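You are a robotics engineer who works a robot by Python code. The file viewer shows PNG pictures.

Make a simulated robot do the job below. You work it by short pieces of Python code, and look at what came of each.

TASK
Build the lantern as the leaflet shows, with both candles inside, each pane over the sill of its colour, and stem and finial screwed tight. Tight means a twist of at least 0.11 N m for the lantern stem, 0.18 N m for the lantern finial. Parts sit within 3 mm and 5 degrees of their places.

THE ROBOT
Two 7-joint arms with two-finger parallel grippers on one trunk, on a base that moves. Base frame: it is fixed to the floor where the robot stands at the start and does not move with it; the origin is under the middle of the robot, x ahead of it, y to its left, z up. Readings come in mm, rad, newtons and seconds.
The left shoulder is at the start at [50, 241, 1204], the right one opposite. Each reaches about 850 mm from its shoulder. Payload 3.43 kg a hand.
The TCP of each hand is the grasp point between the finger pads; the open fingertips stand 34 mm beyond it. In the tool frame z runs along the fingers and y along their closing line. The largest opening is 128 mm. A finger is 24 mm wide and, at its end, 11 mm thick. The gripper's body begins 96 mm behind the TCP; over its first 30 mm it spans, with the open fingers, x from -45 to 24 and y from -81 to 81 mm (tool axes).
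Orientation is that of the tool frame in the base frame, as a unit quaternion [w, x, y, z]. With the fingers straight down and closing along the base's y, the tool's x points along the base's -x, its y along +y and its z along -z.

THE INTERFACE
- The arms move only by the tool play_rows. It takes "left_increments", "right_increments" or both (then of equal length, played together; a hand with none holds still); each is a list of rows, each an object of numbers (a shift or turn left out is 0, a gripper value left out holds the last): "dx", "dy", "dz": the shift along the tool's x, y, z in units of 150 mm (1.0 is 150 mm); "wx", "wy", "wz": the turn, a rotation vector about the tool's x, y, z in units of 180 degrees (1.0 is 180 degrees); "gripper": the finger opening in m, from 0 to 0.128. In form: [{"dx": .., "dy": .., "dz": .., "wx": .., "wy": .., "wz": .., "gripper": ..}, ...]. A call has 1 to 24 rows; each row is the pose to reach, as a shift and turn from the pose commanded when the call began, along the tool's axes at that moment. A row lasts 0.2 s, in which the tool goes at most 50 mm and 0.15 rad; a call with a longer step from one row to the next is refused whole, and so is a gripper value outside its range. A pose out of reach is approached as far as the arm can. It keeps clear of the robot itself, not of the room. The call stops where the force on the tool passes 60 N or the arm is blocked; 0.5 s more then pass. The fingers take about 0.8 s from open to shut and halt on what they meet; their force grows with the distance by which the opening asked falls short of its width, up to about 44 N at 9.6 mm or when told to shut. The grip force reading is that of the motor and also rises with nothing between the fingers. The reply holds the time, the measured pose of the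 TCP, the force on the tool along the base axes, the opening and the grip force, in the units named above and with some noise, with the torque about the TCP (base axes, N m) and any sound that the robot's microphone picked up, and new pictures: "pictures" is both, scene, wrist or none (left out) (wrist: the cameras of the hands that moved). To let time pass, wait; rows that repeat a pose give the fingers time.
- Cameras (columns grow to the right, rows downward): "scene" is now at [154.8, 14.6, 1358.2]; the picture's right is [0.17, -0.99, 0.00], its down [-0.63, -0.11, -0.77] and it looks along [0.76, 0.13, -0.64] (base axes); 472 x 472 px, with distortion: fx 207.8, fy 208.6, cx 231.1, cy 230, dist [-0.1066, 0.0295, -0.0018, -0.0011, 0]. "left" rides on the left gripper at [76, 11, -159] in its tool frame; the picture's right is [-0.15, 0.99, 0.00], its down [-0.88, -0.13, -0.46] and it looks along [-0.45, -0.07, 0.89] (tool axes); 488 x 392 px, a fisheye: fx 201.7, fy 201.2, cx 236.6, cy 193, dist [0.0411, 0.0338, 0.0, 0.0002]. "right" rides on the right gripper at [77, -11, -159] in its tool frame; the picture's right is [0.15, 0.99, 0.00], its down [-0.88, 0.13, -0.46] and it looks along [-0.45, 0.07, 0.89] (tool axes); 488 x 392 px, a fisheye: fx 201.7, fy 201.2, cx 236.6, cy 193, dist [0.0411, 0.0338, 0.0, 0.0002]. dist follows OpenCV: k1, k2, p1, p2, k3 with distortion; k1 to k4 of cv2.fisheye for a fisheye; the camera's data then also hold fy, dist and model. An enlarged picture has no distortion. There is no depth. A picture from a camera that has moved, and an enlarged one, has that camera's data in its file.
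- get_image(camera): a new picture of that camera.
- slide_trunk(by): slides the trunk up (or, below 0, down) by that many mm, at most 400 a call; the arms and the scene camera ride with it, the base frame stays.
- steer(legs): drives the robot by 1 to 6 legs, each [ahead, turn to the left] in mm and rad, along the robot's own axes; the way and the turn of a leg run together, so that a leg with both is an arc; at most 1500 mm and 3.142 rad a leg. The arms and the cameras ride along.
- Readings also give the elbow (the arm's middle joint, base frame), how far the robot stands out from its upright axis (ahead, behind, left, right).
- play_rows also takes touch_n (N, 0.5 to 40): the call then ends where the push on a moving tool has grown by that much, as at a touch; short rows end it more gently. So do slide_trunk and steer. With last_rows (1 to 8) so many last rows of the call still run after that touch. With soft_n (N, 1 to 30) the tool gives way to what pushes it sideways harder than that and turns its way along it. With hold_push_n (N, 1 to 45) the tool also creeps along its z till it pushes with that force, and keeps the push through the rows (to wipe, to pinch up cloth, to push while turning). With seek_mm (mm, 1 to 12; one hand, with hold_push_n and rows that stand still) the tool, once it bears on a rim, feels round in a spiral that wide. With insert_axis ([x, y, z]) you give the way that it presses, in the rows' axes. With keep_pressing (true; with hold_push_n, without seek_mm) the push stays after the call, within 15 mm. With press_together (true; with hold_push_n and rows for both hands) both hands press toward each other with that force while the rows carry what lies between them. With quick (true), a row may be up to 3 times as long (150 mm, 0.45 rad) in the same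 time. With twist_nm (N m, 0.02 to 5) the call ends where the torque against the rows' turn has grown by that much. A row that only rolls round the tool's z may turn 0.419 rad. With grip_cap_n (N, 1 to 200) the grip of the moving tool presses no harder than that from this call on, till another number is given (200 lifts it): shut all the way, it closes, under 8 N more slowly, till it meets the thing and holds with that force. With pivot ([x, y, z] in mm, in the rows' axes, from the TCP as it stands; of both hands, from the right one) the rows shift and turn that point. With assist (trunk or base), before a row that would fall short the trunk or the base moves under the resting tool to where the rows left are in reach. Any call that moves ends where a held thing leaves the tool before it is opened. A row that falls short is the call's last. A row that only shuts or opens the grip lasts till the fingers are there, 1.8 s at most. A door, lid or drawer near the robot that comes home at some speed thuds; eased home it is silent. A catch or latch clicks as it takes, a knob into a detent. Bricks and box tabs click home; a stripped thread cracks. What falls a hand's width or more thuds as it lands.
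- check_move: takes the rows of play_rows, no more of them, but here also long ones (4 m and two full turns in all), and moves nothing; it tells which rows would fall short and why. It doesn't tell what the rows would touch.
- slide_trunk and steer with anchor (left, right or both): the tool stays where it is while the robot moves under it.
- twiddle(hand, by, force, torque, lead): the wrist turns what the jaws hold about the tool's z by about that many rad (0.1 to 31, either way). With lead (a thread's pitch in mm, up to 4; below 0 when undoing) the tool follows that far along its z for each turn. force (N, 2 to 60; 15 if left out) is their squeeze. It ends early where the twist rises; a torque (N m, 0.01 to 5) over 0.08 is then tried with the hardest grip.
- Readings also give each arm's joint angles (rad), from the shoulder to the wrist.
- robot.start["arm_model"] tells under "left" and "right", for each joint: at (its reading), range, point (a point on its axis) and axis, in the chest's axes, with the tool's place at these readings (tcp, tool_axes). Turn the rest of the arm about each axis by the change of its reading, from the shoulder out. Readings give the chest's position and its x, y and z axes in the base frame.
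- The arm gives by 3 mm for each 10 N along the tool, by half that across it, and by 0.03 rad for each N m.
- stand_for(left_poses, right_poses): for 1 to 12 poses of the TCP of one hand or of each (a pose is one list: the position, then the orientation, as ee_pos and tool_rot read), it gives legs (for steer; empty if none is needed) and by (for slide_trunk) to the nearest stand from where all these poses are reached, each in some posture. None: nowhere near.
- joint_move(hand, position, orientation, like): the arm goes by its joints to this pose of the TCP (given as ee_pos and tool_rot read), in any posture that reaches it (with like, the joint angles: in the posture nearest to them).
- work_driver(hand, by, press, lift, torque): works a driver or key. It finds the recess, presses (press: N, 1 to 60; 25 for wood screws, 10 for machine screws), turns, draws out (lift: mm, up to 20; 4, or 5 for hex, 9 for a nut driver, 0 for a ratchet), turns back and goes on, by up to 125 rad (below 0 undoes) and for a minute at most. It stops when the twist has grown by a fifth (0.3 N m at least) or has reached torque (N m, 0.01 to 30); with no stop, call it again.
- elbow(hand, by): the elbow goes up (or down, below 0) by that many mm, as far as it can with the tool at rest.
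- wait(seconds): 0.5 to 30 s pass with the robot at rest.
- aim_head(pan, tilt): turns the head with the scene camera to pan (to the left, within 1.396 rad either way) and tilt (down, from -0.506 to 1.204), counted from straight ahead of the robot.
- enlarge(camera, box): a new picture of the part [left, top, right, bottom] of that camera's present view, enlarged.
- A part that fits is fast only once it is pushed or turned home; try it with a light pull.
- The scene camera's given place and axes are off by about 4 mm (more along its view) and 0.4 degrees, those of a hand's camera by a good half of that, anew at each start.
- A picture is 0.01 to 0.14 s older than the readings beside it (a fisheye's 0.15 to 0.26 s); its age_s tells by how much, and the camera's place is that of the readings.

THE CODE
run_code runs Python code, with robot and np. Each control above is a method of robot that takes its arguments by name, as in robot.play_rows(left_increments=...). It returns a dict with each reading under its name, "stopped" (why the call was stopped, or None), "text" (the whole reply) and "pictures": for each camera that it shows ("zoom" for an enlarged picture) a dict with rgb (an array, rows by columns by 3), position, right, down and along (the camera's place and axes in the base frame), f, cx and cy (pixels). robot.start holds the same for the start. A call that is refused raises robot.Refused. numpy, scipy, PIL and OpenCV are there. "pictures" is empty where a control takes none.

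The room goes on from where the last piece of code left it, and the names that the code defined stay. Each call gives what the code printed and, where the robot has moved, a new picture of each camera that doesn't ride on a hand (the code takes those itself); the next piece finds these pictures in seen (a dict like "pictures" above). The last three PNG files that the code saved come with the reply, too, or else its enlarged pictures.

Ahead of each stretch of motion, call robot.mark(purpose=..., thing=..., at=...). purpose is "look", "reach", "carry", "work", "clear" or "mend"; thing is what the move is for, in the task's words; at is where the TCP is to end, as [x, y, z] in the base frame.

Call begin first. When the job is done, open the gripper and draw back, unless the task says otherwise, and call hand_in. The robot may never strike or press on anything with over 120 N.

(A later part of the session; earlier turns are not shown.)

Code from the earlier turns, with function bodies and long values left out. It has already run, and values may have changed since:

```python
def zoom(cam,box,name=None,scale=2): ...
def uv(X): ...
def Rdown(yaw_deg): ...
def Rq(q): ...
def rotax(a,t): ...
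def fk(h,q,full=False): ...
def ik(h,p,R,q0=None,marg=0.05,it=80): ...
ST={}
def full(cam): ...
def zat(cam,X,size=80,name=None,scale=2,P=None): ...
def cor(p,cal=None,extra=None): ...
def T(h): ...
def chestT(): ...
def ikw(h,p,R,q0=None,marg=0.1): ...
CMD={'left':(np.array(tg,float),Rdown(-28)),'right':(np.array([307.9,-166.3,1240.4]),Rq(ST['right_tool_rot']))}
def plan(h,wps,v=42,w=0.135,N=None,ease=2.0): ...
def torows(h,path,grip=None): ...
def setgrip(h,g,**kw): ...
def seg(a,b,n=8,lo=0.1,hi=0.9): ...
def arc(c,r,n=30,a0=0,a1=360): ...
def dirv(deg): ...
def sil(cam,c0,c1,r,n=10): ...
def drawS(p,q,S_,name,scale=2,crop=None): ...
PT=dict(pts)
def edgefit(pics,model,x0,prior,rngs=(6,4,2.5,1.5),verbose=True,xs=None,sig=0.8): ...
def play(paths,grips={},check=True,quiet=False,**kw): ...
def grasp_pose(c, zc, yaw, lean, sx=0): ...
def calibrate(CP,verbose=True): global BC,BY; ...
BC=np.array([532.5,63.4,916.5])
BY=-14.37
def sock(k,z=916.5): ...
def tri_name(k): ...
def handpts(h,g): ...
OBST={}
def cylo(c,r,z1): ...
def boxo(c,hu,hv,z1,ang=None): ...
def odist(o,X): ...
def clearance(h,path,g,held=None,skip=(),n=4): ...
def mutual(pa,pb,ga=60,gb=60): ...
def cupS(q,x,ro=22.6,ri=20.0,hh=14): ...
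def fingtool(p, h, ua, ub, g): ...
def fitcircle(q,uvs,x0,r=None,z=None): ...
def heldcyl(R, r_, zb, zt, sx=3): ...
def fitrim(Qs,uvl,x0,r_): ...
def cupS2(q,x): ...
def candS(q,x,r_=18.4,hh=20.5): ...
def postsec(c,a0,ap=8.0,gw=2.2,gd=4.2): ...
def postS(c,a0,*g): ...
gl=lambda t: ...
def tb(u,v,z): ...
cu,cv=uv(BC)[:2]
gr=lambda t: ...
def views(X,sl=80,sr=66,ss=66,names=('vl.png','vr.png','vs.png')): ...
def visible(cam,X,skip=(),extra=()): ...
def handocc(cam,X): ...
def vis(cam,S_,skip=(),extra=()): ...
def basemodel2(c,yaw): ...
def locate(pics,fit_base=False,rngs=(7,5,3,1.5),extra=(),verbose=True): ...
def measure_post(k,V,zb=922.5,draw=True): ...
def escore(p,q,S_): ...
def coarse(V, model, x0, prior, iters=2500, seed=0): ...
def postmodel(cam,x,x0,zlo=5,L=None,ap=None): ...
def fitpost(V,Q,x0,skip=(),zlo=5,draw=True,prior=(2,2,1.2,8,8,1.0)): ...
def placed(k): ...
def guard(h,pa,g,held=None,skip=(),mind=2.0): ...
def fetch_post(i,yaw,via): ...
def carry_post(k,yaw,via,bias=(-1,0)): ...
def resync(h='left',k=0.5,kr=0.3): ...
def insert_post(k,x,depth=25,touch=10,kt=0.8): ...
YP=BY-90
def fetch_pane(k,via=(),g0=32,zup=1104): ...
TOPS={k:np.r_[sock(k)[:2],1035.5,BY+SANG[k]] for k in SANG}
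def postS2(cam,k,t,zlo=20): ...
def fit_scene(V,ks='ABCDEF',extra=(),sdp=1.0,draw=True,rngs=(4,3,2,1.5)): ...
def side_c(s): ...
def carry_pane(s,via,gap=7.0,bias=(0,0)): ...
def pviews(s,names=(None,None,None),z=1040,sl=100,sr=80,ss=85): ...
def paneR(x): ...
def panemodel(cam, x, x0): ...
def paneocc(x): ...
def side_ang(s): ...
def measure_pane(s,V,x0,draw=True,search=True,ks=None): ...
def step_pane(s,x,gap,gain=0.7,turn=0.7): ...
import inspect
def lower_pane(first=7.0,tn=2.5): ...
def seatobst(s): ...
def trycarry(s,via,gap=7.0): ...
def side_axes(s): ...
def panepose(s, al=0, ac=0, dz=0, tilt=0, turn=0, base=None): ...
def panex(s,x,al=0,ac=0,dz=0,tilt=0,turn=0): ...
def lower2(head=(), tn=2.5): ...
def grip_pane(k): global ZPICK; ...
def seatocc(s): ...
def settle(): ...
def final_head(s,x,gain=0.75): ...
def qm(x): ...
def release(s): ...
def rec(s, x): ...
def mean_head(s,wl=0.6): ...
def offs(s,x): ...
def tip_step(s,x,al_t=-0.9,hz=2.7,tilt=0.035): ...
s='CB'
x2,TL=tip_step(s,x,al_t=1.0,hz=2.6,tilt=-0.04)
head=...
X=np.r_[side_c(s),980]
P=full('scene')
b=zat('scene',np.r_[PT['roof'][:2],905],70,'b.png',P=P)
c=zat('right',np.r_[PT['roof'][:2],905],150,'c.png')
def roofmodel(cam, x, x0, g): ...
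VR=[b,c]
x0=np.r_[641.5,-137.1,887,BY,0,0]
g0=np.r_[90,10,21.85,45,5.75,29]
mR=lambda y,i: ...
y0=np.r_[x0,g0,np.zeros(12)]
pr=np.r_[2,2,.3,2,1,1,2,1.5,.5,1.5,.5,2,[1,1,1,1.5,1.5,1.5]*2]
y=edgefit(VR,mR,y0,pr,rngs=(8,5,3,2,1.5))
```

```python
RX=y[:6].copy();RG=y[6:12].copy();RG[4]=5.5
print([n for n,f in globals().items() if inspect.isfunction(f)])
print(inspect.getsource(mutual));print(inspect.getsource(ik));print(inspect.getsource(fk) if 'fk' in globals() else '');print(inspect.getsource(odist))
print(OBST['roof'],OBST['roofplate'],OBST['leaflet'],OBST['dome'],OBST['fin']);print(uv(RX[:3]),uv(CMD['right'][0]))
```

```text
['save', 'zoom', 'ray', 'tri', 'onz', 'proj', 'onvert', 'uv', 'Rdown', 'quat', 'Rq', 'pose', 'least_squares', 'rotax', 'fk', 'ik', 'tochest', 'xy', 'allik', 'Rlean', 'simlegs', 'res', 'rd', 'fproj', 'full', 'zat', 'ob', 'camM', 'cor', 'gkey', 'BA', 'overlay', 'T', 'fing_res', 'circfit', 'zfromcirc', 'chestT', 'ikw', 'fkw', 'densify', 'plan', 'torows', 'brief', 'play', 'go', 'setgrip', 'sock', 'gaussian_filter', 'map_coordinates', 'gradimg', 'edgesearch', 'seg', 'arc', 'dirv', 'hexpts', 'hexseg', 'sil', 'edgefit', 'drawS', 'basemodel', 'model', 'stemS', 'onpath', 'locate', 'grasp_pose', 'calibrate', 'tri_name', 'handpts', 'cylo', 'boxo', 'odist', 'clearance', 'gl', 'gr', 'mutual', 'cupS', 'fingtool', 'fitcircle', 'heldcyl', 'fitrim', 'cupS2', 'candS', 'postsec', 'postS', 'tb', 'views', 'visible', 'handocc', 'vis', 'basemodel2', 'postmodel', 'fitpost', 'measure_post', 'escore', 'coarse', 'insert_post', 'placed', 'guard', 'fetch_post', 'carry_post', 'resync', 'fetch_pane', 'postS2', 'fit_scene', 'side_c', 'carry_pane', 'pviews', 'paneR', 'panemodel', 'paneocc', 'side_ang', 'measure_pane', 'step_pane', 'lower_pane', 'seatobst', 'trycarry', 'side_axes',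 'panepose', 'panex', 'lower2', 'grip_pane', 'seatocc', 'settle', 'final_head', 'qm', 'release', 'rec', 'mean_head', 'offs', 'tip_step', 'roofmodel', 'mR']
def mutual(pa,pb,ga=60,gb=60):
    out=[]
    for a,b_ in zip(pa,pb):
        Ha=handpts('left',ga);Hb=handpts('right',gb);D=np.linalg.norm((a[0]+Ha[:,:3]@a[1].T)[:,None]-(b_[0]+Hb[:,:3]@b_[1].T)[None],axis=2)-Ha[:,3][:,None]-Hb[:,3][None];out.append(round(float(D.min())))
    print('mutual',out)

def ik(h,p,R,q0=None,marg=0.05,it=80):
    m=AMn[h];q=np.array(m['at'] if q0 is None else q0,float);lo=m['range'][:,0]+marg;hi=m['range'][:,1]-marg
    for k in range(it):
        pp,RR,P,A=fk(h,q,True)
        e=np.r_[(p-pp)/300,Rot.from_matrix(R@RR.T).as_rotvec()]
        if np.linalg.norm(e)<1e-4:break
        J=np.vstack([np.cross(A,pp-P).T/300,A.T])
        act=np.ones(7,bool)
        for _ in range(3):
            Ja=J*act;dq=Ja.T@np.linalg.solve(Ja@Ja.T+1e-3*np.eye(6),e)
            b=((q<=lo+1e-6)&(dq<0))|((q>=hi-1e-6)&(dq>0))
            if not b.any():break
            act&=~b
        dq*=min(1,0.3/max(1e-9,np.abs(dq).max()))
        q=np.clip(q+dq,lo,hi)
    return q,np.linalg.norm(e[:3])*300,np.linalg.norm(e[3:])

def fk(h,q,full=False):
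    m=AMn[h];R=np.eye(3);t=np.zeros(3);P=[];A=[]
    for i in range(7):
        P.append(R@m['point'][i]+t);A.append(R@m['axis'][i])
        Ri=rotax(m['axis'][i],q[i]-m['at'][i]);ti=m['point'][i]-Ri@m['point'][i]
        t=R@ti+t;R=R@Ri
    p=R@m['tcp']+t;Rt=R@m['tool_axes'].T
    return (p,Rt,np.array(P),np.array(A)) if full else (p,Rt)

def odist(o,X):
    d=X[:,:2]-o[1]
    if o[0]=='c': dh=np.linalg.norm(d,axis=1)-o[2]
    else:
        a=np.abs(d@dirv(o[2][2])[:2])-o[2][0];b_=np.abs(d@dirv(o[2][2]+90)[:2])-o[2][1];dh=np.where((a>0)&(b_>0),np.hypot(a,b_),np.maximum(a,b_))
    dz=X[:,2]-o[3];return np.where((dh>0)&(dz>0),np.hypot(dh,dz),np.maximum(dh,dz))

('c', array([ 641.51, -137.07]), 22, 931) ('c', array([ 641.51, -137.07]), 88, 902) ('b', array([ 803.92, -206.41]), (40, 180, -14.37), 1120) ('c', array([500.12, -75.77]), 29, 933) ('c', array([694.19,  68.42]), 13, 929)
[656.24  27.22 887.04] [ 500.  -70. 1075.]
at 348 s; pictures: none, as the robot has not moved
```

```python
def armclear(h,pa):
    c,A=chestT();q=np.array(ST[h+'_joint angles']);out=[];qs=[]
    for p,R,t in pa:
        q,e,_=ikw(h,p,R,q);pp,RR,P,Ax=fk(h,q,True);W=c+P@A.T
        X=np.vstack([W[i]+(W[j]-W[i])*f for i,j in((1,3),(3,5)) for f in np.linspace(0,1,12)])
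        out.append((round(float(min((odist(OBST[k],X)-55).min() for k in('stem','leaflet')))),round(e)));qs.append(q)
    print('arm clear',out,'q end',np.round(q,2));return qs
ZROOF=954.7
def roofheld(R,zt=ZROOF):
    P=[np.r_[R.T@(r_*dirv(BY+a)+[0,0,z-zt]),0] for a in range(0,360,10) for r_,z in[(78.5/np.cos(np.radians((a+30)%60-30)),887),(78.5/np.cos(np.radians((a+30)%60-30)),898),(40,887),(60,887),(20,887)]]
    return np.array(P)
p0,R0=CMD['left'];pr_=[(CMD['right'][0],CMD['right'][1],0)]
for yw in(YP-60,YP-30,YP,YP+30,YP+60,YP+90):
    R=Rdown(yw);y0=YP-60
    wl=[(np.r_[p0[:2],1104],R0,18),(tb(cu+50,cv+62,1102),Rdown(y0+(yw-y0)*0.25),40),(np.r_[RX[:2],1075],R,70),(np.r_[RX[:2],ZROOF],R)]
    pa=plan('left',wl,v=38);print('--',yw)
    clearance('left',pa,lambda t:14 if t<1.5 else 62,skip=('roof','roofplate'));mutual(pa,pr_*len(pa),62,128);armclear('left',pa)
    print(robot.check_move(left_increments=torows('left',pa[:24]))['text'][:200])
```

```text
-- -164.37
left 15 rows; nearest [('pCB', (4.1, 0.23)), ('PB', (15.0, 0.23)), ('PE', (16.3, 2.57)), ('stem', (18.7, 0.23))]
mutual [233, 247, 254, 247, 224, 190, 159, 131, 108, 95, 83, 69, 62, 58, 59]
arm clear [(123, 0), (151, 0), (162, 0), (163, 0), (161, 0), (156, 0), (153, 0), (151, 0), (148, 0), (139, 0), (120, 0), (97, 0), (78, 0), (66, 0), (63, 0)] q end [ 1.76  0.26 -2.03  1.1   1.93 -1.3  -1.62]
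every row is in reach
-- -134.37
left 15 rows; nearest [('pCB', (4.1, 0.23)), ('PB', (15.0, 0.23)), ('PE', (16.1, 2.57)), ('stem', (18.7, 0.23))]
mutual [233, 247, 254, 248, 227, 196, 167, 143, 124, 110, 91, 73, 57, 53, 54]
arm clear [(123, 0), (151, 0), (162, 0), (163, 0), (161, 0), (157, 0), (154, 0), (152, 0), (149, 0), (142, 0), (123, 0), (101, 0), (81, 0), (70, 0), (66, 0)] q end [ 1.77  0.25 -2.07  1.1   1.97 -1.28 -1.11]
every row is in reach
-- -104.37
left 16 rows; nearest [('pCB', (4.1, 0.22)), ('PB', (15.0, 0.22)), ('PE', (16.2, 2.64)), ('stem', (18.6, 0.22))]
mutual [233, 246, 255, 251, 238, 215, 189, 167, 146, 112, 86, 68, 51, 35, 30, 31]
arm clear [(123, 0), (150, 0), (162, 0), (163, 0), (162, 0), (158, 0), (155, 0), (154, 0), (153, 0), (150, 0), (143, 0), (125, 0), (103, 0), (84, 0), (73, 0), (69, 0)] q end [ 1.8   0.24 -2.12  1.1   2.01 -1.25 -0.59]
every row is in reach
-- -74.37
left 19 rows; nearest [('pCB', (4.1, 0.23)), ('stem', (12.7, 1.55)), ('PB', (15.0, 0.23)), ('PE', (17.0, 2.52))]
mutual [233, 246, 256, 254, 251, 241, 226, 208, 191, 166, 135, 106, 83, 68, 58, 38, 25, 21, 22]
arm clear [(123, 0), (151, 0), (163, 0), (162, 0), (163, 0), (162, 0), (159, 0), (157, 0), (155, 0), (155, 0), (154, 0), (153, 0), (150, 0), (145, 0), (129, 0), (107, 0), (88, 0), (76, 0), (72, 0)] q end [ 1.82  0.22 -2.16  1.1   2.05 -1.23 -0.08]
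every row is in reach
-- -44.370000000000005
left 23 rows; nearest [('pCB', (4.1, 0.23)), ('PB', (15.0, 0.23)), ('PE', (17.7, 2.56)), ('stem', (18.6, 0.23))]
mutual [233, 246, 255, 255, 256, 253, 247, 240, 228, 215, 191, 166, 142, 119, 97, 81, 73, 67, 58, 39, 25, 19, 20]
arm clear [(123, 0), (150, 0), (163, 0), (162, 0), (162, 0), (163, 0), (162, 0), (161, 0), (158, 0), (157, 0), (156, 0), (156, 0), (156, 0), (156, 0), (155, 0), (154, 0), (151, 0), (148, 0), (133, 0), (110, 0), (91, 0), (80, 0), (76, 0)] q end [ 1.84  0.21 -2.21  1.1   2.1  -1.21  0.43]
every row is in reach
-- -14.370000000000005
left 27 rows; nearest [('pCB', (4.1, 0.23)), ('PB', (15.0, 0.23)), ('stem', (17.5, 2.24)), ('PE', (18.6, 2.51))]
mutual [233, 246, 255, 256, 257, 259, 256, 253, 250, 242, 225, 204, 183, 163, 144, 125, 108, 95, 86, 77, 72, 71, 66, 54, 52, 52, 52]
arm clear [(123, 0), (150, 0), (163, 0), (162, 0), (162, 0), (163, 0), (163, 0), (162, 0), (161, 0), (160, 0), (158, 0), (157, 0), (156, 0), (157, 0), (157, 0), (157, 0), (157, 0), (158, 0), (157, 0), (156, 0), (154, 0), (151, 0), (137, 0), (114, 0), (95, 0), (84, 0), (80, 0)] q end [ 1.86  0.19 -2.26  1.1   2.16 -1.18  0.93]
every row is in reach
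at 348 s; pictures: scene
```

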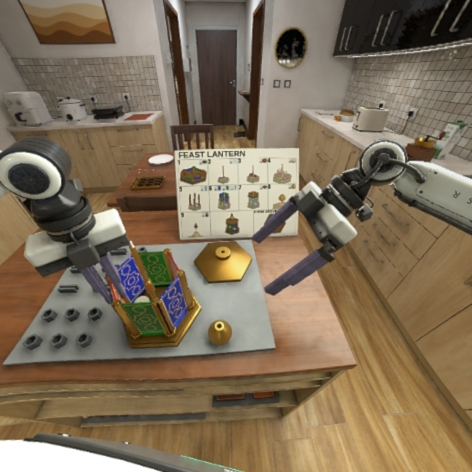

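```python
YR=YP-30;R=Rdown(YR);p0,R0=CMD['left']
wl=[(np.r_[p0[:2],1106],R0,18),(tb(cu+55,cv+65,1106),Rdown(YP-60+8),40),(np.r_[RX[:2],1102],R,62),(np.r_[RX[:2],ZROOF],R)]
pa=plan('left',wl,v=38);g=lambda t:14 if t<1.0 else 62
guard('left',pa,g,skip=('roof',));mutual(pa,pr_*len(pa),62,128)
robot.mark(purpose='reach',thing='roof',at=[float(a) for a in np.r_[RX[:2],ZROOF].round()])
r=play({'left':pa},{'left':g});settle()
a=zat('left',np.r_[RX[:2],925],150,'a.png');b=zat('right',np.r_[RX[:2],925],80,'b.png');c=zat('scene',np.r_[BC[:2],990],110,'c.png')
```

```text
16 rows; nearest [('pCB', (4.1, 0.22)), ('stem', (5.2, 1.31)), ('PB', (15.0, 0.22)), ('roofplate', (18.7, 4.0))]
mutual [233, 247, 256, 253, 237, 206, 177, 151, 130, 115, 93, 86, 72, 57, 53, 54]
left pos [ 643.6 -137.7  953.8] err [ 1.21 -0.86 -0.9 ] rot err mrad [-1.1 -2.6 -4.2] F [0.1, 0.1, -0.6] M [0.0, 0.0, 0.0] w 61.4 gf 0.0 q [ 1.77  0.25 -2.06  1.1   1.96 -1.28 -1.1 ]
t 351.8 chest [78.8, 35.7, 1218.1] | left joints allow a turn about the tool's z of: [1.92, -4.189]
at 352 s; pictures: scene, a.png, b.png, c.png
```

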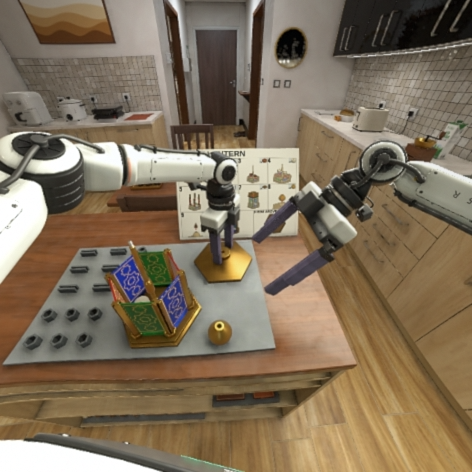

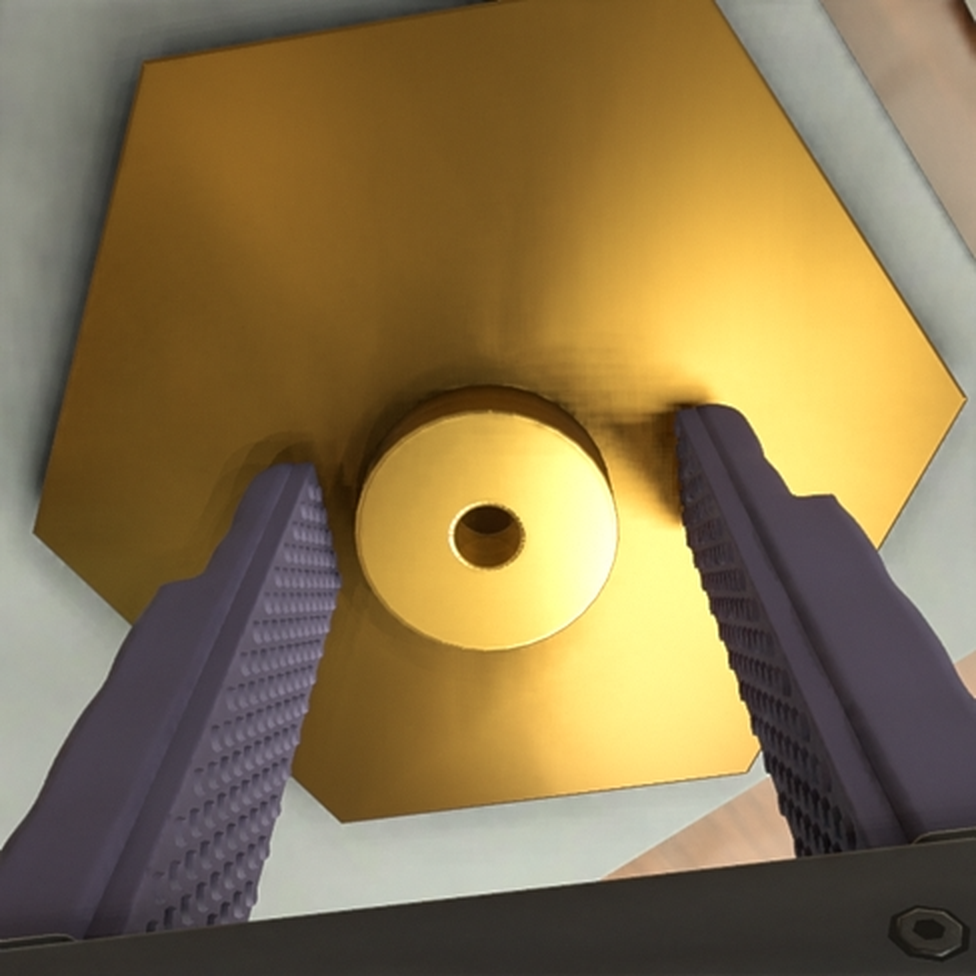

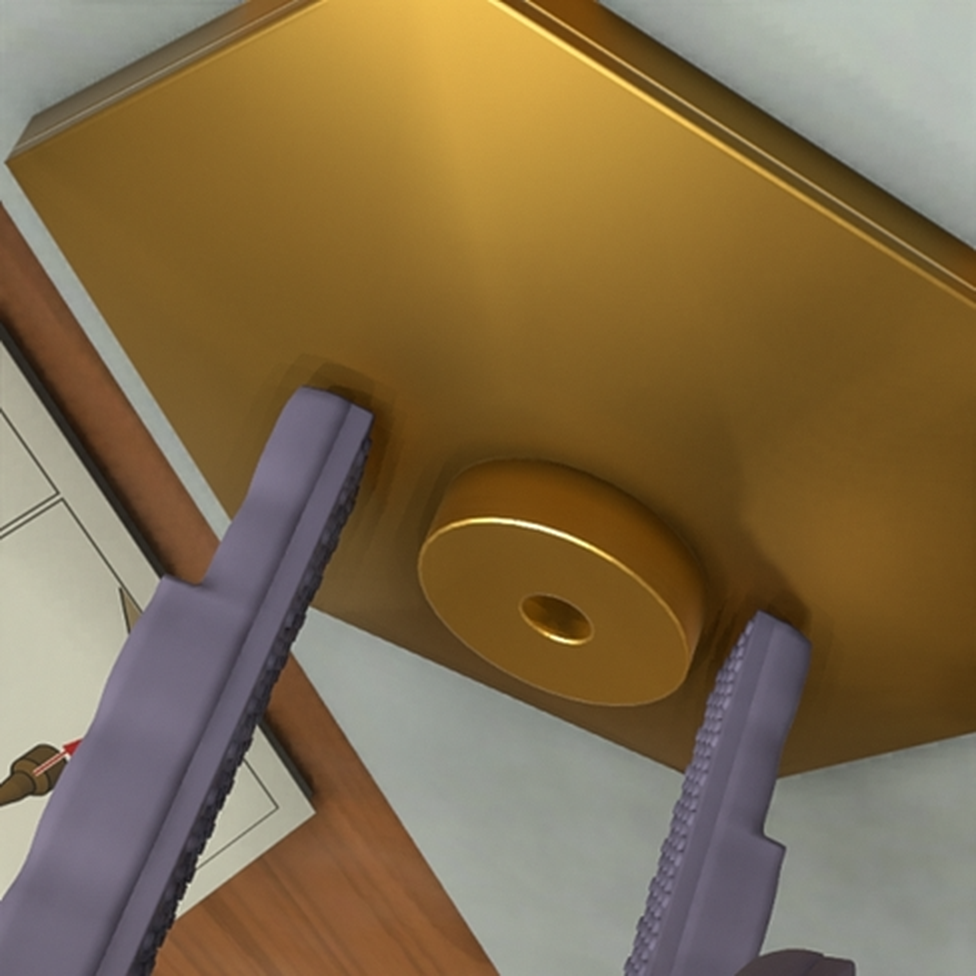

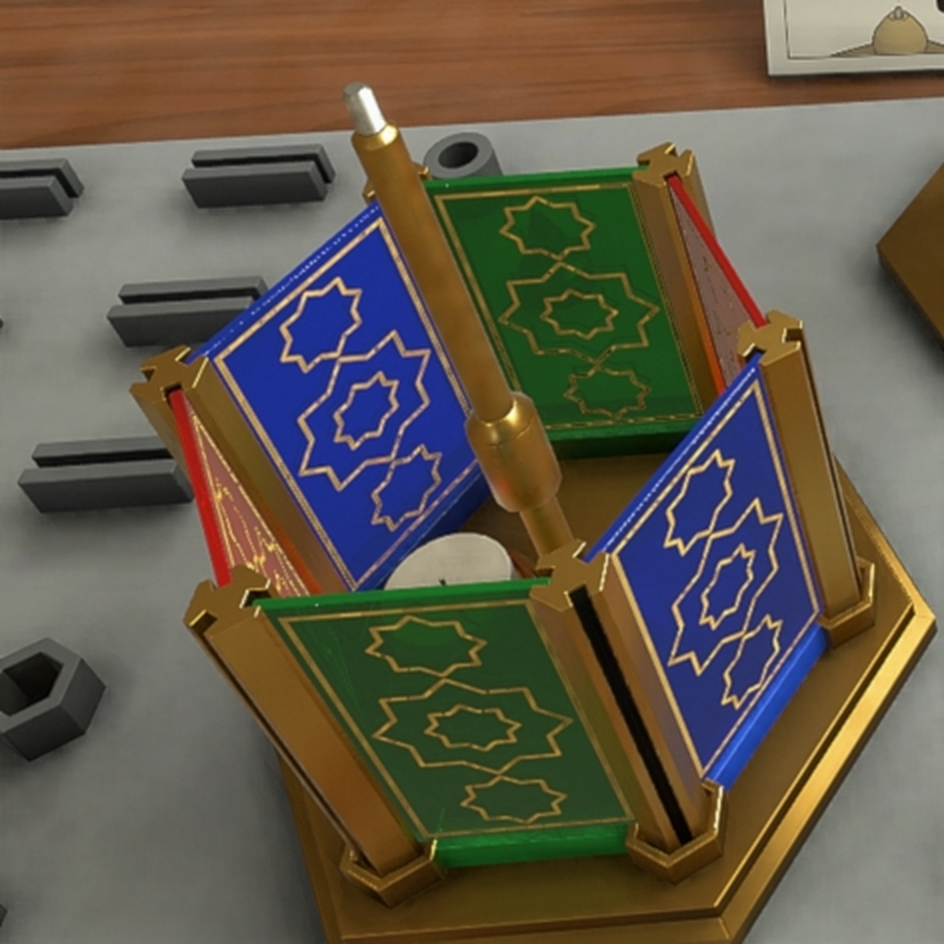

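```python
def roof_in_hand(a,x0,draw='o0.png'):
    q=cor(a);m=lambda x,i:(q,roofmodel(q['position'],x,x0,RG)[mk]);mk=handocc(a['position'],roofmodel(q['position'],x0,x0,RG)[:,:3])
    x=coarse([a],m,x0,[2.5,2.5,2,0.7,5,5],iters=1200);x=edgefit([a],m,x0,[3,3,3,1,8,8],rngs=(3,2,1.5),xs=x)
    if draw: drawS(a,q,m(x,0)[1],draw)
    p=np.array(a['ST']['left_ee_pos']);R=Rq(a['ST']['left_tool_rot'])
    print('roof',x,'rim centre in tool',R.T@(x[:3]-p),'knob top in tool',R.T@(x[:3]+[0,0,RG[3]]-p),edgefit.sd);return x
a=zat('left',np.r_[RX[:2],925],190);xr=roof_in_hand(a,RX)
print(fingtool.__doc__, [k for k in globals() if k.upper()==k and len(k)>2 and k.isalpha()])
```

```text
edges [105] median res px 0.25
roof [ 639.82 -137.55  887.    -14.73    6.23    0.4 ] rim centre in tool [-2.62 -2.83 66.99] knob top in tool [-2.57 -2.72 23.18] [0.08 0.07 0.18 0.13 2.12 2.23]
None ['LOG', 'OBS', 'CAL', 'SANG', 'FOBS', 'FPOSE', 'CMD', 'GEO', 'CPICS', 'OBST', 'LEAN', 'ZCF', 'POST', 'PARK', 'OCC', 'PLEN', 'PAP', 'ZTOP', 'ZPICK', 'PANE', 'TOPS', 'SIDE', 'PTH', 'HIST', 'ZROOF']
at 352 s; pictures: o0.png
```

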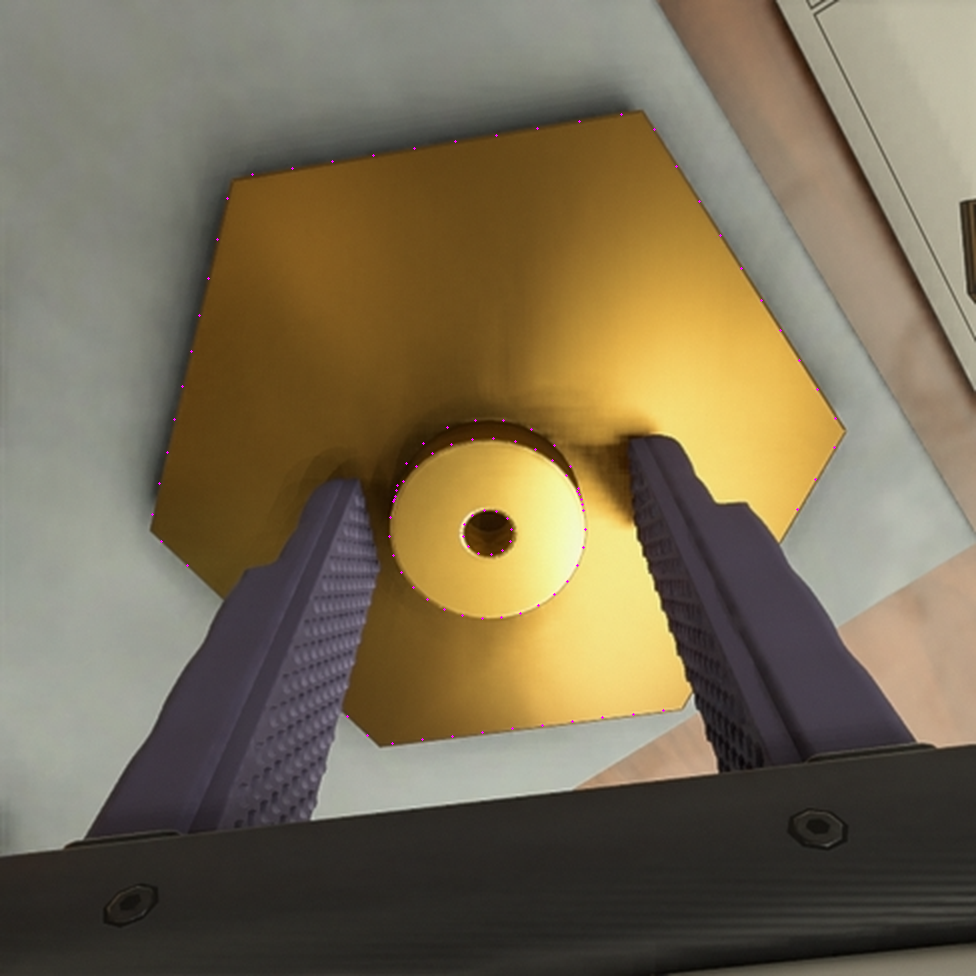

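```python
p,R=CMD['left'];p2=p+R@[-2.3,-2.4,-0.7]
robot.mark(purpose='reach',thing='roof',at=[float(a) for a in p2.round()])
r=play({'left':[(p2,R,0)]},{'left':54},quiet=True);r=setgrip('left',0);settle();print(ST['left_wrist_force'],ST['left_ft_torque'])
a=zat('left',np.r_[RX[:2],925],190);xr=roof_in_hand(a,RX)
```

```text
left pos [ 639.7 -136.6  954.6] err [ 0.64  0.2  -0.8 ] rot err mrad [-1.1 -2.6 -4.2] F [-1.4, 0.7, -0.3] M [-0.06, -0.06, -0.03] w 42.6 gf 34.4 q [ 1.78  0.26 -2.06  1.12  1.96 -1.28 -1.09]
t 353.9 chest [78.8, 35.7, 1218.1] | left joints allow a turn about the tool's z of: [1.92, -4.189]
[-0.6, 0.8, 0.1] [-0.07, -0.06, 0.02]
edges [97] median res px 0.24
roof [ 640.53 -136.44  886.55  -14.56    7.03    1.66] rim centre in tool [ 0.56  0.51 68.05] knob top in tool [ 0.6   0.63 24.25] [0.08 0.07 0.18 0.14 2.15 2.39]
at 354 s; pictures: scene, o0.png
```

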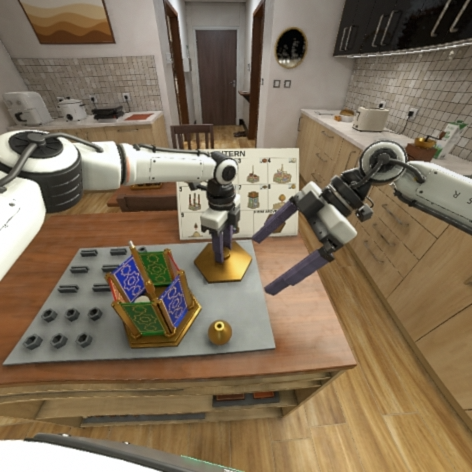

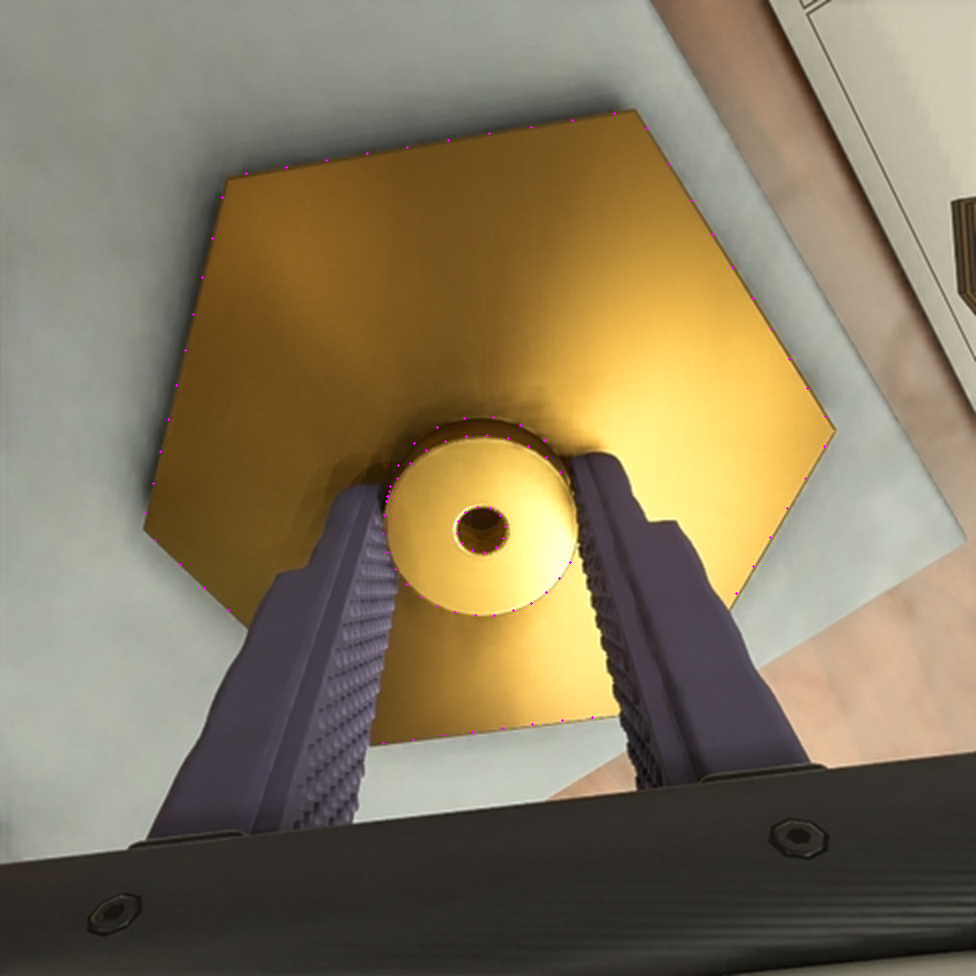

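```python
RT=np.array([0.56,0.51,68.05])
p0,R=CMD['left'];held=roofheld(R,zt=887+68.05);d=np.r_[BC[:2]-p0[:2],0];d/=np.linalg.norm(d)
tgt=np.r_[BC[:2]-(R@RT)[:2],1134+68.05]
wl=[(p0+[0,0,35],R,20),(p0+d*22+[0,0,120],R,50),(np.r_[(p0+d*60)[:2],1222],R,70),(np.r_[tgt[:2],1220],R,12),(tgt,R)]
pa=plan('left',wl,v=32);guard('left',pa,43,held,skip=('roof','roofplate'))
Hb=CMD['right'][0]+handpts('right',128)[:,:3]@CMD['right'][1].T
print('roof to right hand',[int(np.linalg.norm((p+held[:,:3]@R_.T)[:,None]-Hb[None],axis=2).min()) for p,R_,t in pa]);mutual(pa,pr_*len(pa),44,128)
print(robot.check_move(left_increments=torows('left',pa[:24]))['text'][:300])
```

```text
16 rows; nearest [('stem', (15.1, 5.0)), ('PE', (38.6, 2.27)), ('dome', (40.0, 1.38)), ('pEF', (46.3, 2.27))]
roof to right hand [135, 112, 83, 58, 38, 27, 36, 54, 73, 95, 115, 134, 156, 176, 176, 173]
mutual [51, 60, 78, 89, 92, 98, 112, 129, 148, 168, 187, 204, 223, 241, 240, 238]
every row is in reach
at 354 s; pictures: scene
```

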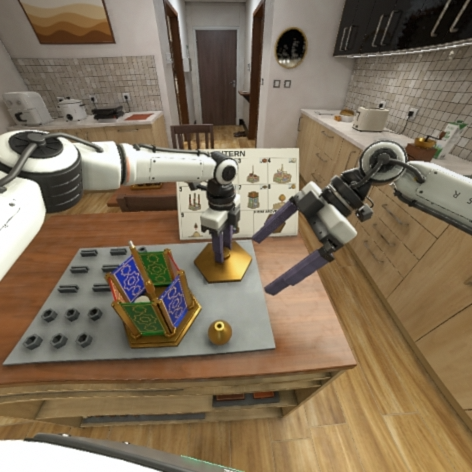

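```python
chk=[(int(np.linalg.norm(p[:2]-BC[:2])),int(p[2]-68)) for p,_,_ in pa];print(chk)
assert all(z>=1141 for d_,z in chk if 8<d_<125)
robot.mark(purpose='carry',thing='roof',at=[532,63,1097])
r=play({'left':pa});settle();print(ST['left_wrist_force'],ST['left_ft_torque'])
a=zat('left',np.r_[BC[:2],1140],260,'a.png');b=zat('scene',np.r_[BC[:2],1040],150,'b.png');c=zat('right',np.r_[BC[:2],1020],150,'c.png')
```

```text
[(226, 898), (225, 923), (218, 954), (210, 985), (202, 1016), (194, 1047), (186, 1078), (176, 1108), (157, 1133), (129, 1149), (97, 1153), (66, 1152), (34, 1152), (7, 1151), (0, 1139), (0, 1134)]
left pos [ 529.9   63.3 1202.5] err [-1.84 -0.06  0.45] rot err mrad [-1.1 -2.6 -4.2] F [0.6, -0.1, -2.7] M [0.0, 0.0, -0.02] w 42.6 gf 34.6 q [ 2.44  0.87 -1.93  1.86  2.17 -1.74 -0.91]
t 357.9 chest [79.0, 35.7, 1218.5] | left joints allow a turn about the tool's z of: [2.269, -4.189]
[0.3, 0.2, -2.4] [-0.01, -0.03, 0.0]
at 358 s; pictures: scene, a.png, b.png, c.png
```

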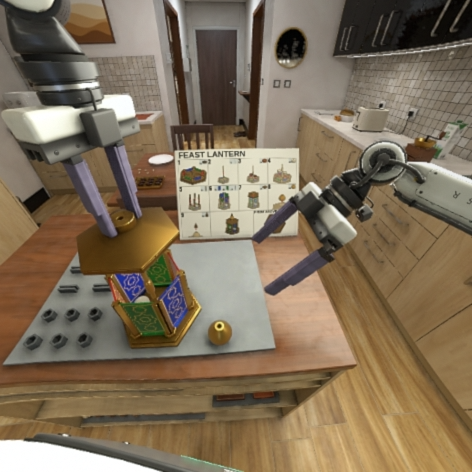

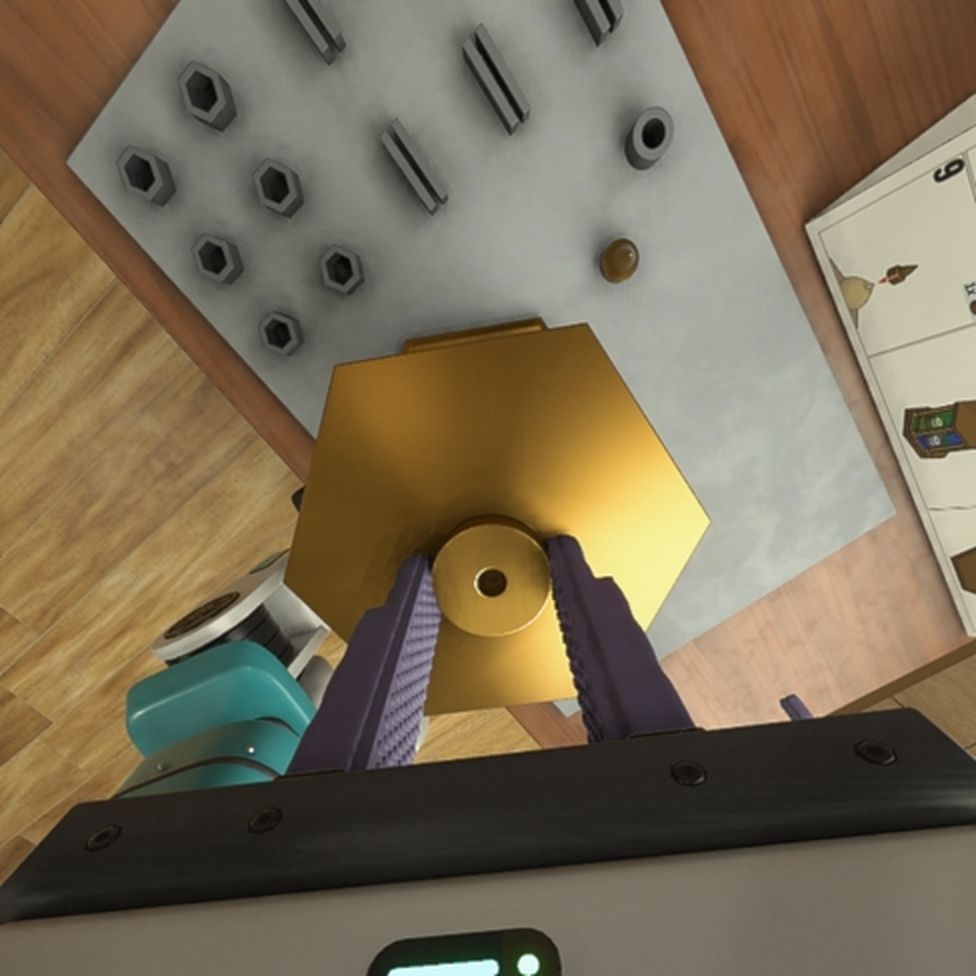

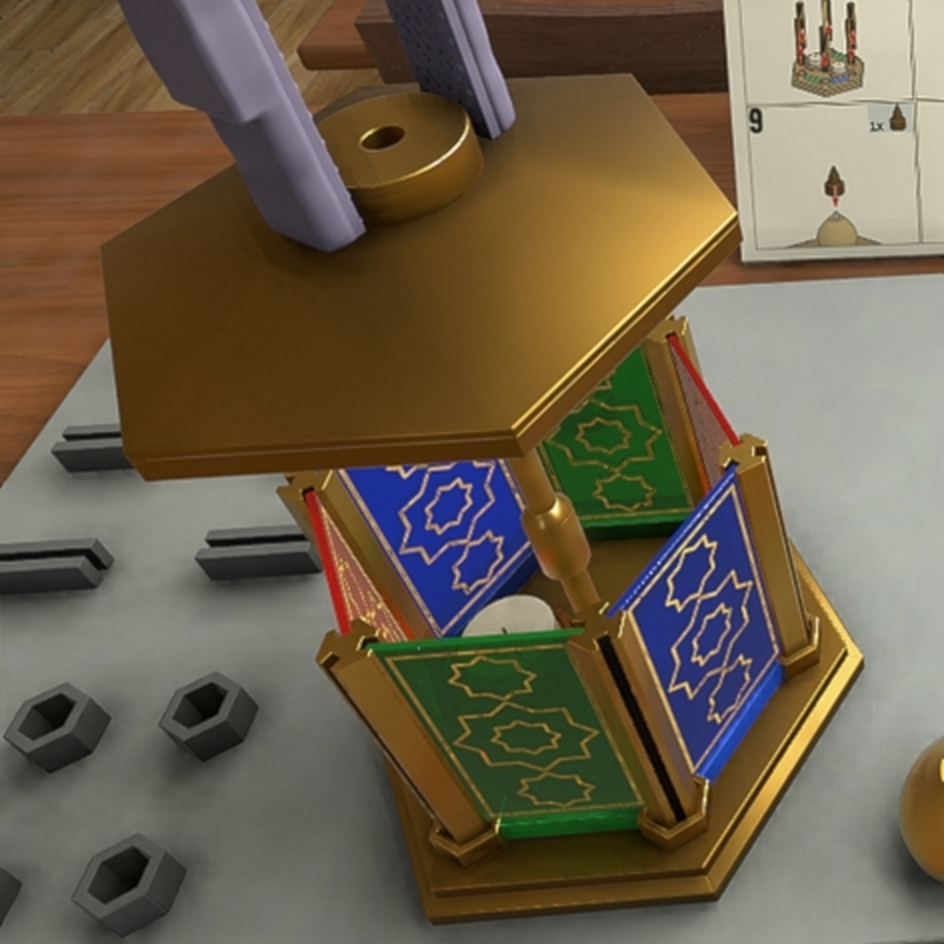

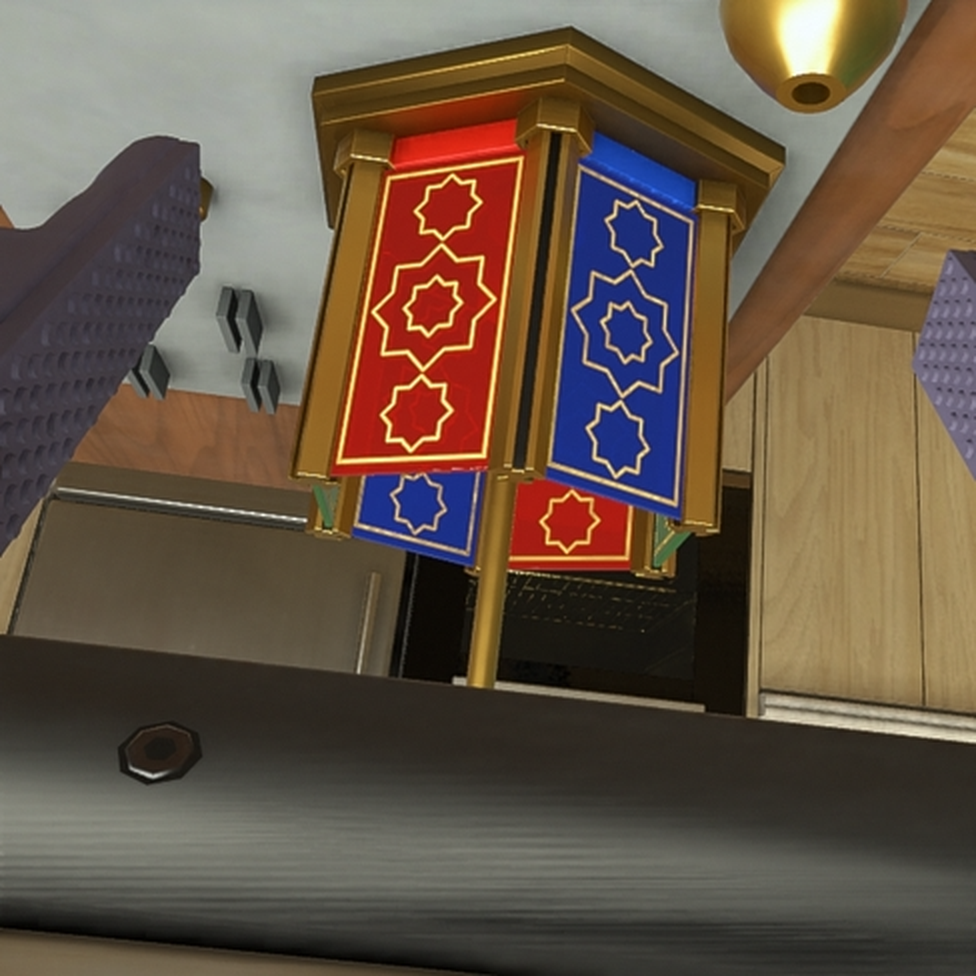

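```python
def roofocc(x): return [(np.array(x[:3]),89,x[2]-1,x[2]+12),(np.array(x[:3]),55,x[2],x[2]+22),(np.array(x[:3]),23,x[2],x[2]+45)]
def statics(V,ex_,ks='ABCDEF'):
    Bm=basemodel2(BC,BY);out=[]
    for p in V:
        q=cor(p);S_=[Bm[vis(p['position'],Bm,extra=ex_)]]
        for k in ks:
            M=postS2(q['position'],k,TOPS[k]);S_.append(M[vis(p['position'],M,skip=('P'+k,),extra=ex_)])
        out.append(np.vstack(S_))
    return out
def measure_roof(V,x0,draw=True):
    x0=np.array(x0,float);ex_=roofocc(x0);SS=statics(V,ex_);n=len(V)
    mk=[vis(p['position'],roofmodel(p['position'],x0,x0,RG)) if x0[2]>1030 else None for p in V]
    cam=lambda y,i:cor(V[i],extra=y[6+6*i:12+6*i])
    ys=np.r_[x0,np.zeros(6*n)]
    for i,p in enumerate(V):
        if len(SS[i])>30: ys[6+6*i:9+6*i]=coarse([p],lambda e,_:(cor(p,extra=np.r_[e,0,0,0]),SS[i]),np.zeros(3),[1.2,1.2,1.0],iters=500)
    Q=[cam(ys,i) for i in range(n)]
    ys[:6]=coarse(V,lambda x,i:(Q[i],roofmodel(V[i]['position'],x,x0,RG)[mk[i]]),x0,[2,2,1.5,0.6,8,8],iters=1200)
    m=lambda y,i:(cam(y,i),np.vstack([SS[i],roofmodel(V[i]['position'],y[:6],x0,RG)[mk[i]]]))
    y=edgefit(V,m,np.r_[x0,np.zeros(6*n)],np.r_[3,3,2,1,15,15,[1,1,1,1.5,1.5,1.5]*n],rngs=(3,2,1.5),xs=ys)
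    if draw:
        for i,p in enumerate(V): drawS(p,*m(y,i),f'o{i}.png')
    print('roof offset from lantern',y[:2]-BC[:2],'rim z %.2f'%y[2],'turn %.2f'%(y[3]-BY),'tilts',y[4:6],'sd',edgefit.sd[:6],[len(s_) for s_ in SS]);return y[:6]
a=zat('left',np.r_[BC[:2],1140],200);b=zat('scene',np.r_[BC[:2],1050],150)
xr=measure_roof([a,b],np.r_[BC[:2],1134,BY,0,0])
# the stem's line in the side view
q=cor(c);m=lambda y,i:(cor([b,c][i],extra=y[4+6*i:10+6*i]),np.vstack([statics_[i]]+sil([b,c][i]['position'],np.r_[BC[:2]+y[:2],[1012,1040][i]],np.r_[BC[:2]+y[:2],[1026,1085][i]],5+y[2],8)))
statics_=statics([b,c],roofocc(xr));y=edgefit([b,c],m,np.zeros(16),np.r_[1,1,.3,1,[1,1,1,1.5,1.5,1.5]*2],rngs=(3,2,1.5));print('stem offset',y[:3],edgefit.sd[:3]);drawS(c,*m(y,1),'o2.png')
```

```text
edges [97, 461] median res px 0.25
roof offset from lantern [-0.58 -0.82] rim z 1136.28 turn -0.07 tilts [ 3.67 -1.49] sd [0.36 0.18 0.32 0.12 1.64 1.79] [0, 361]
edges [378, 407] median res px 0.29
stem offset [0.   0.41 0.19] [0.2  0.19 0.11]
at 358 s; pictures: o0.png, o1.png, o2.png
```

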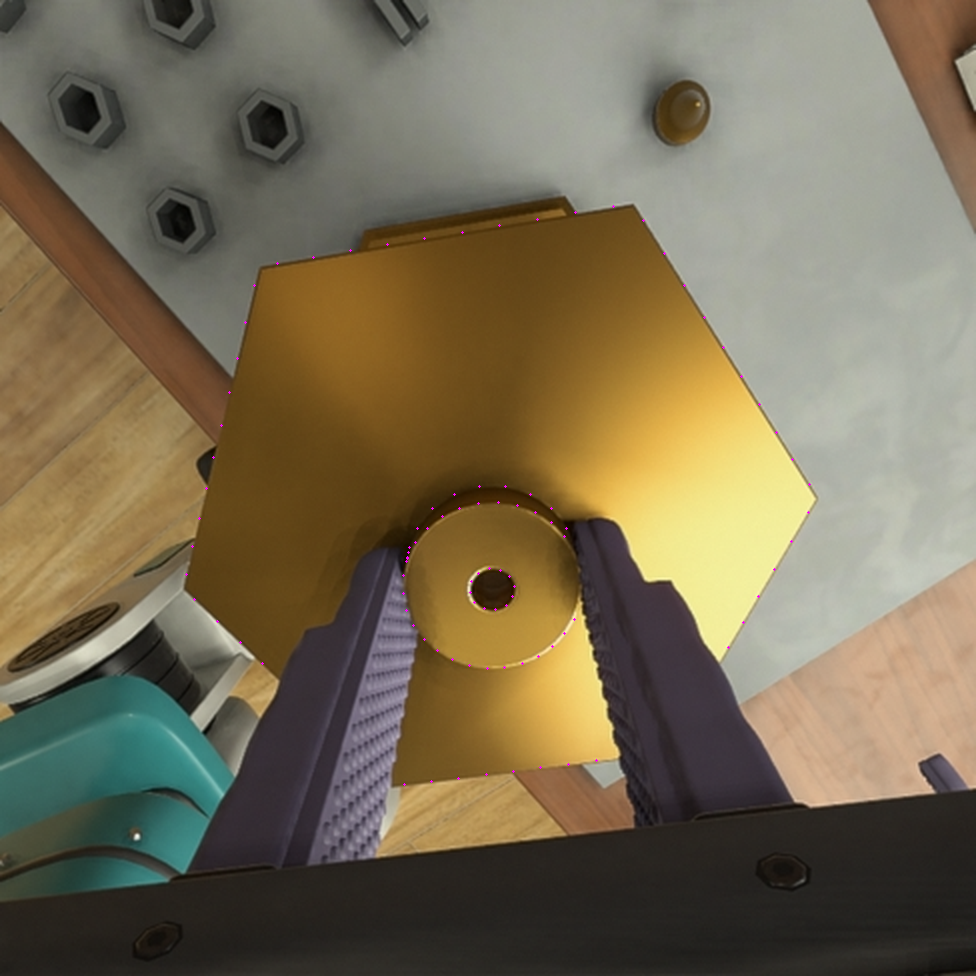

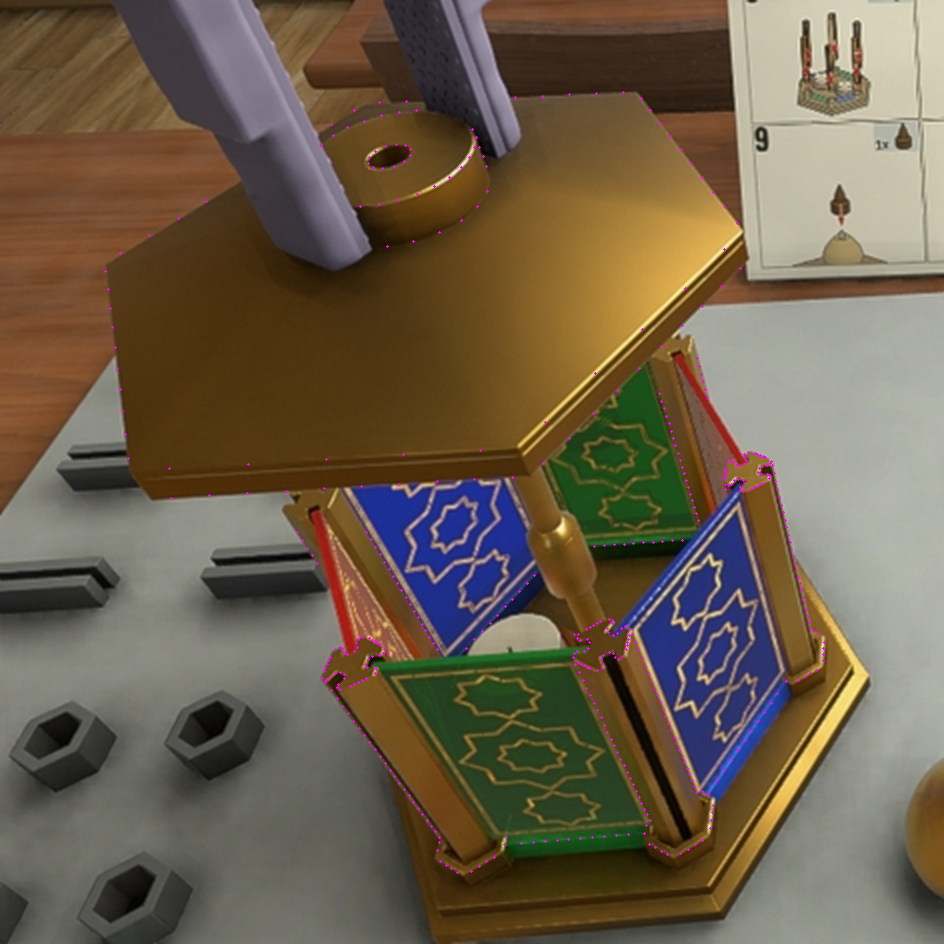

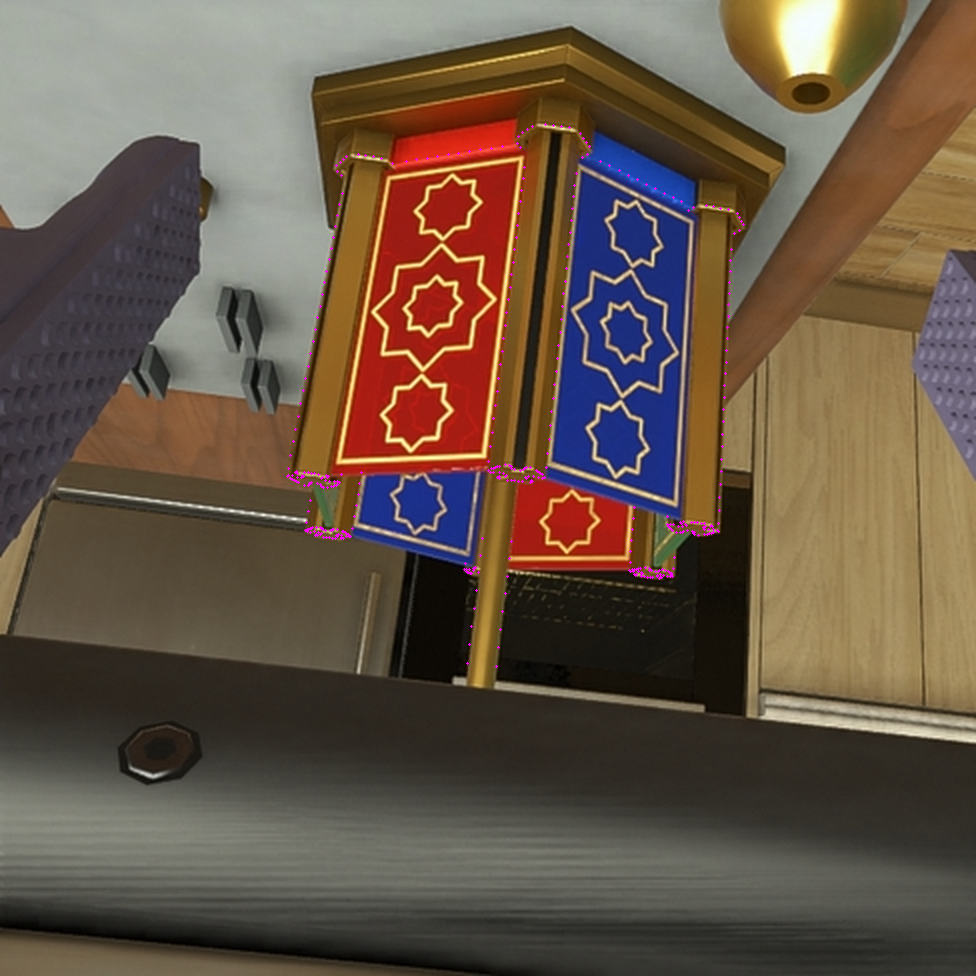

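```python
p,R=CMD['left'];dz0=p[2]-1135.3
rim=[1131,1126,1122,1118,1114,1110,1106,1102,1096,1082,1068,1054,1044,1040.5]
pa=[(np.r_[p[:2]+[0.25,0.85],z+dz0],R,0) for z in rim]
r=play({'left':pa},touch_n=4);settle();print(ST['left_wrist_force'],ST['left_ft_torque'])
V=[zat('left',np.r_[BC[:2],1050],200),zat('scene',np.r_[BC[:2],1010],130),zat('right',np.r_[BC[:2],1000],140)]
xr=measure_roof(V,np.r_[BC[:2],T('left')[0][2]-dz0,BY,0,0])
```

```text
left pos [ 530.7   63.6 1110.3] err [-1.29 -0.61  0.  ] rot err mrad [-1.6  3.7 -4.2] F [-2.7, -2.5, -2.9] M [-0.03, 0.03, 0.0] w 42.6 gf 34.0 q [ 2.31  0.95 -2.02  2.03  2.02 -1.54 -0.87]
t 363.3 chest [78.6, 35.5, 1218.2] | left joints allow a turn about the tool's z of: [2.094, -4.014] ; stopped in row 14 (left hand): the force on the tool changed by as much as was asked; the commanded pose now lies on the row's line, as far along as the tool got
[-2.9, -1.6, -2.8] [-0.07, 0.08, 0.0]
edges [81, 231, 246] median res px 0.27
roof offset from lantern [0.6  0.36] rim z 1042.04 turn -0.02 tilts [ 7.83 -0.11] sd [0.17 0.15 0.17 0.12 1.77 1.63] [0, 142, 212]
at 364 s; pictures: scene, o0.png, o1.png, o2.png
```

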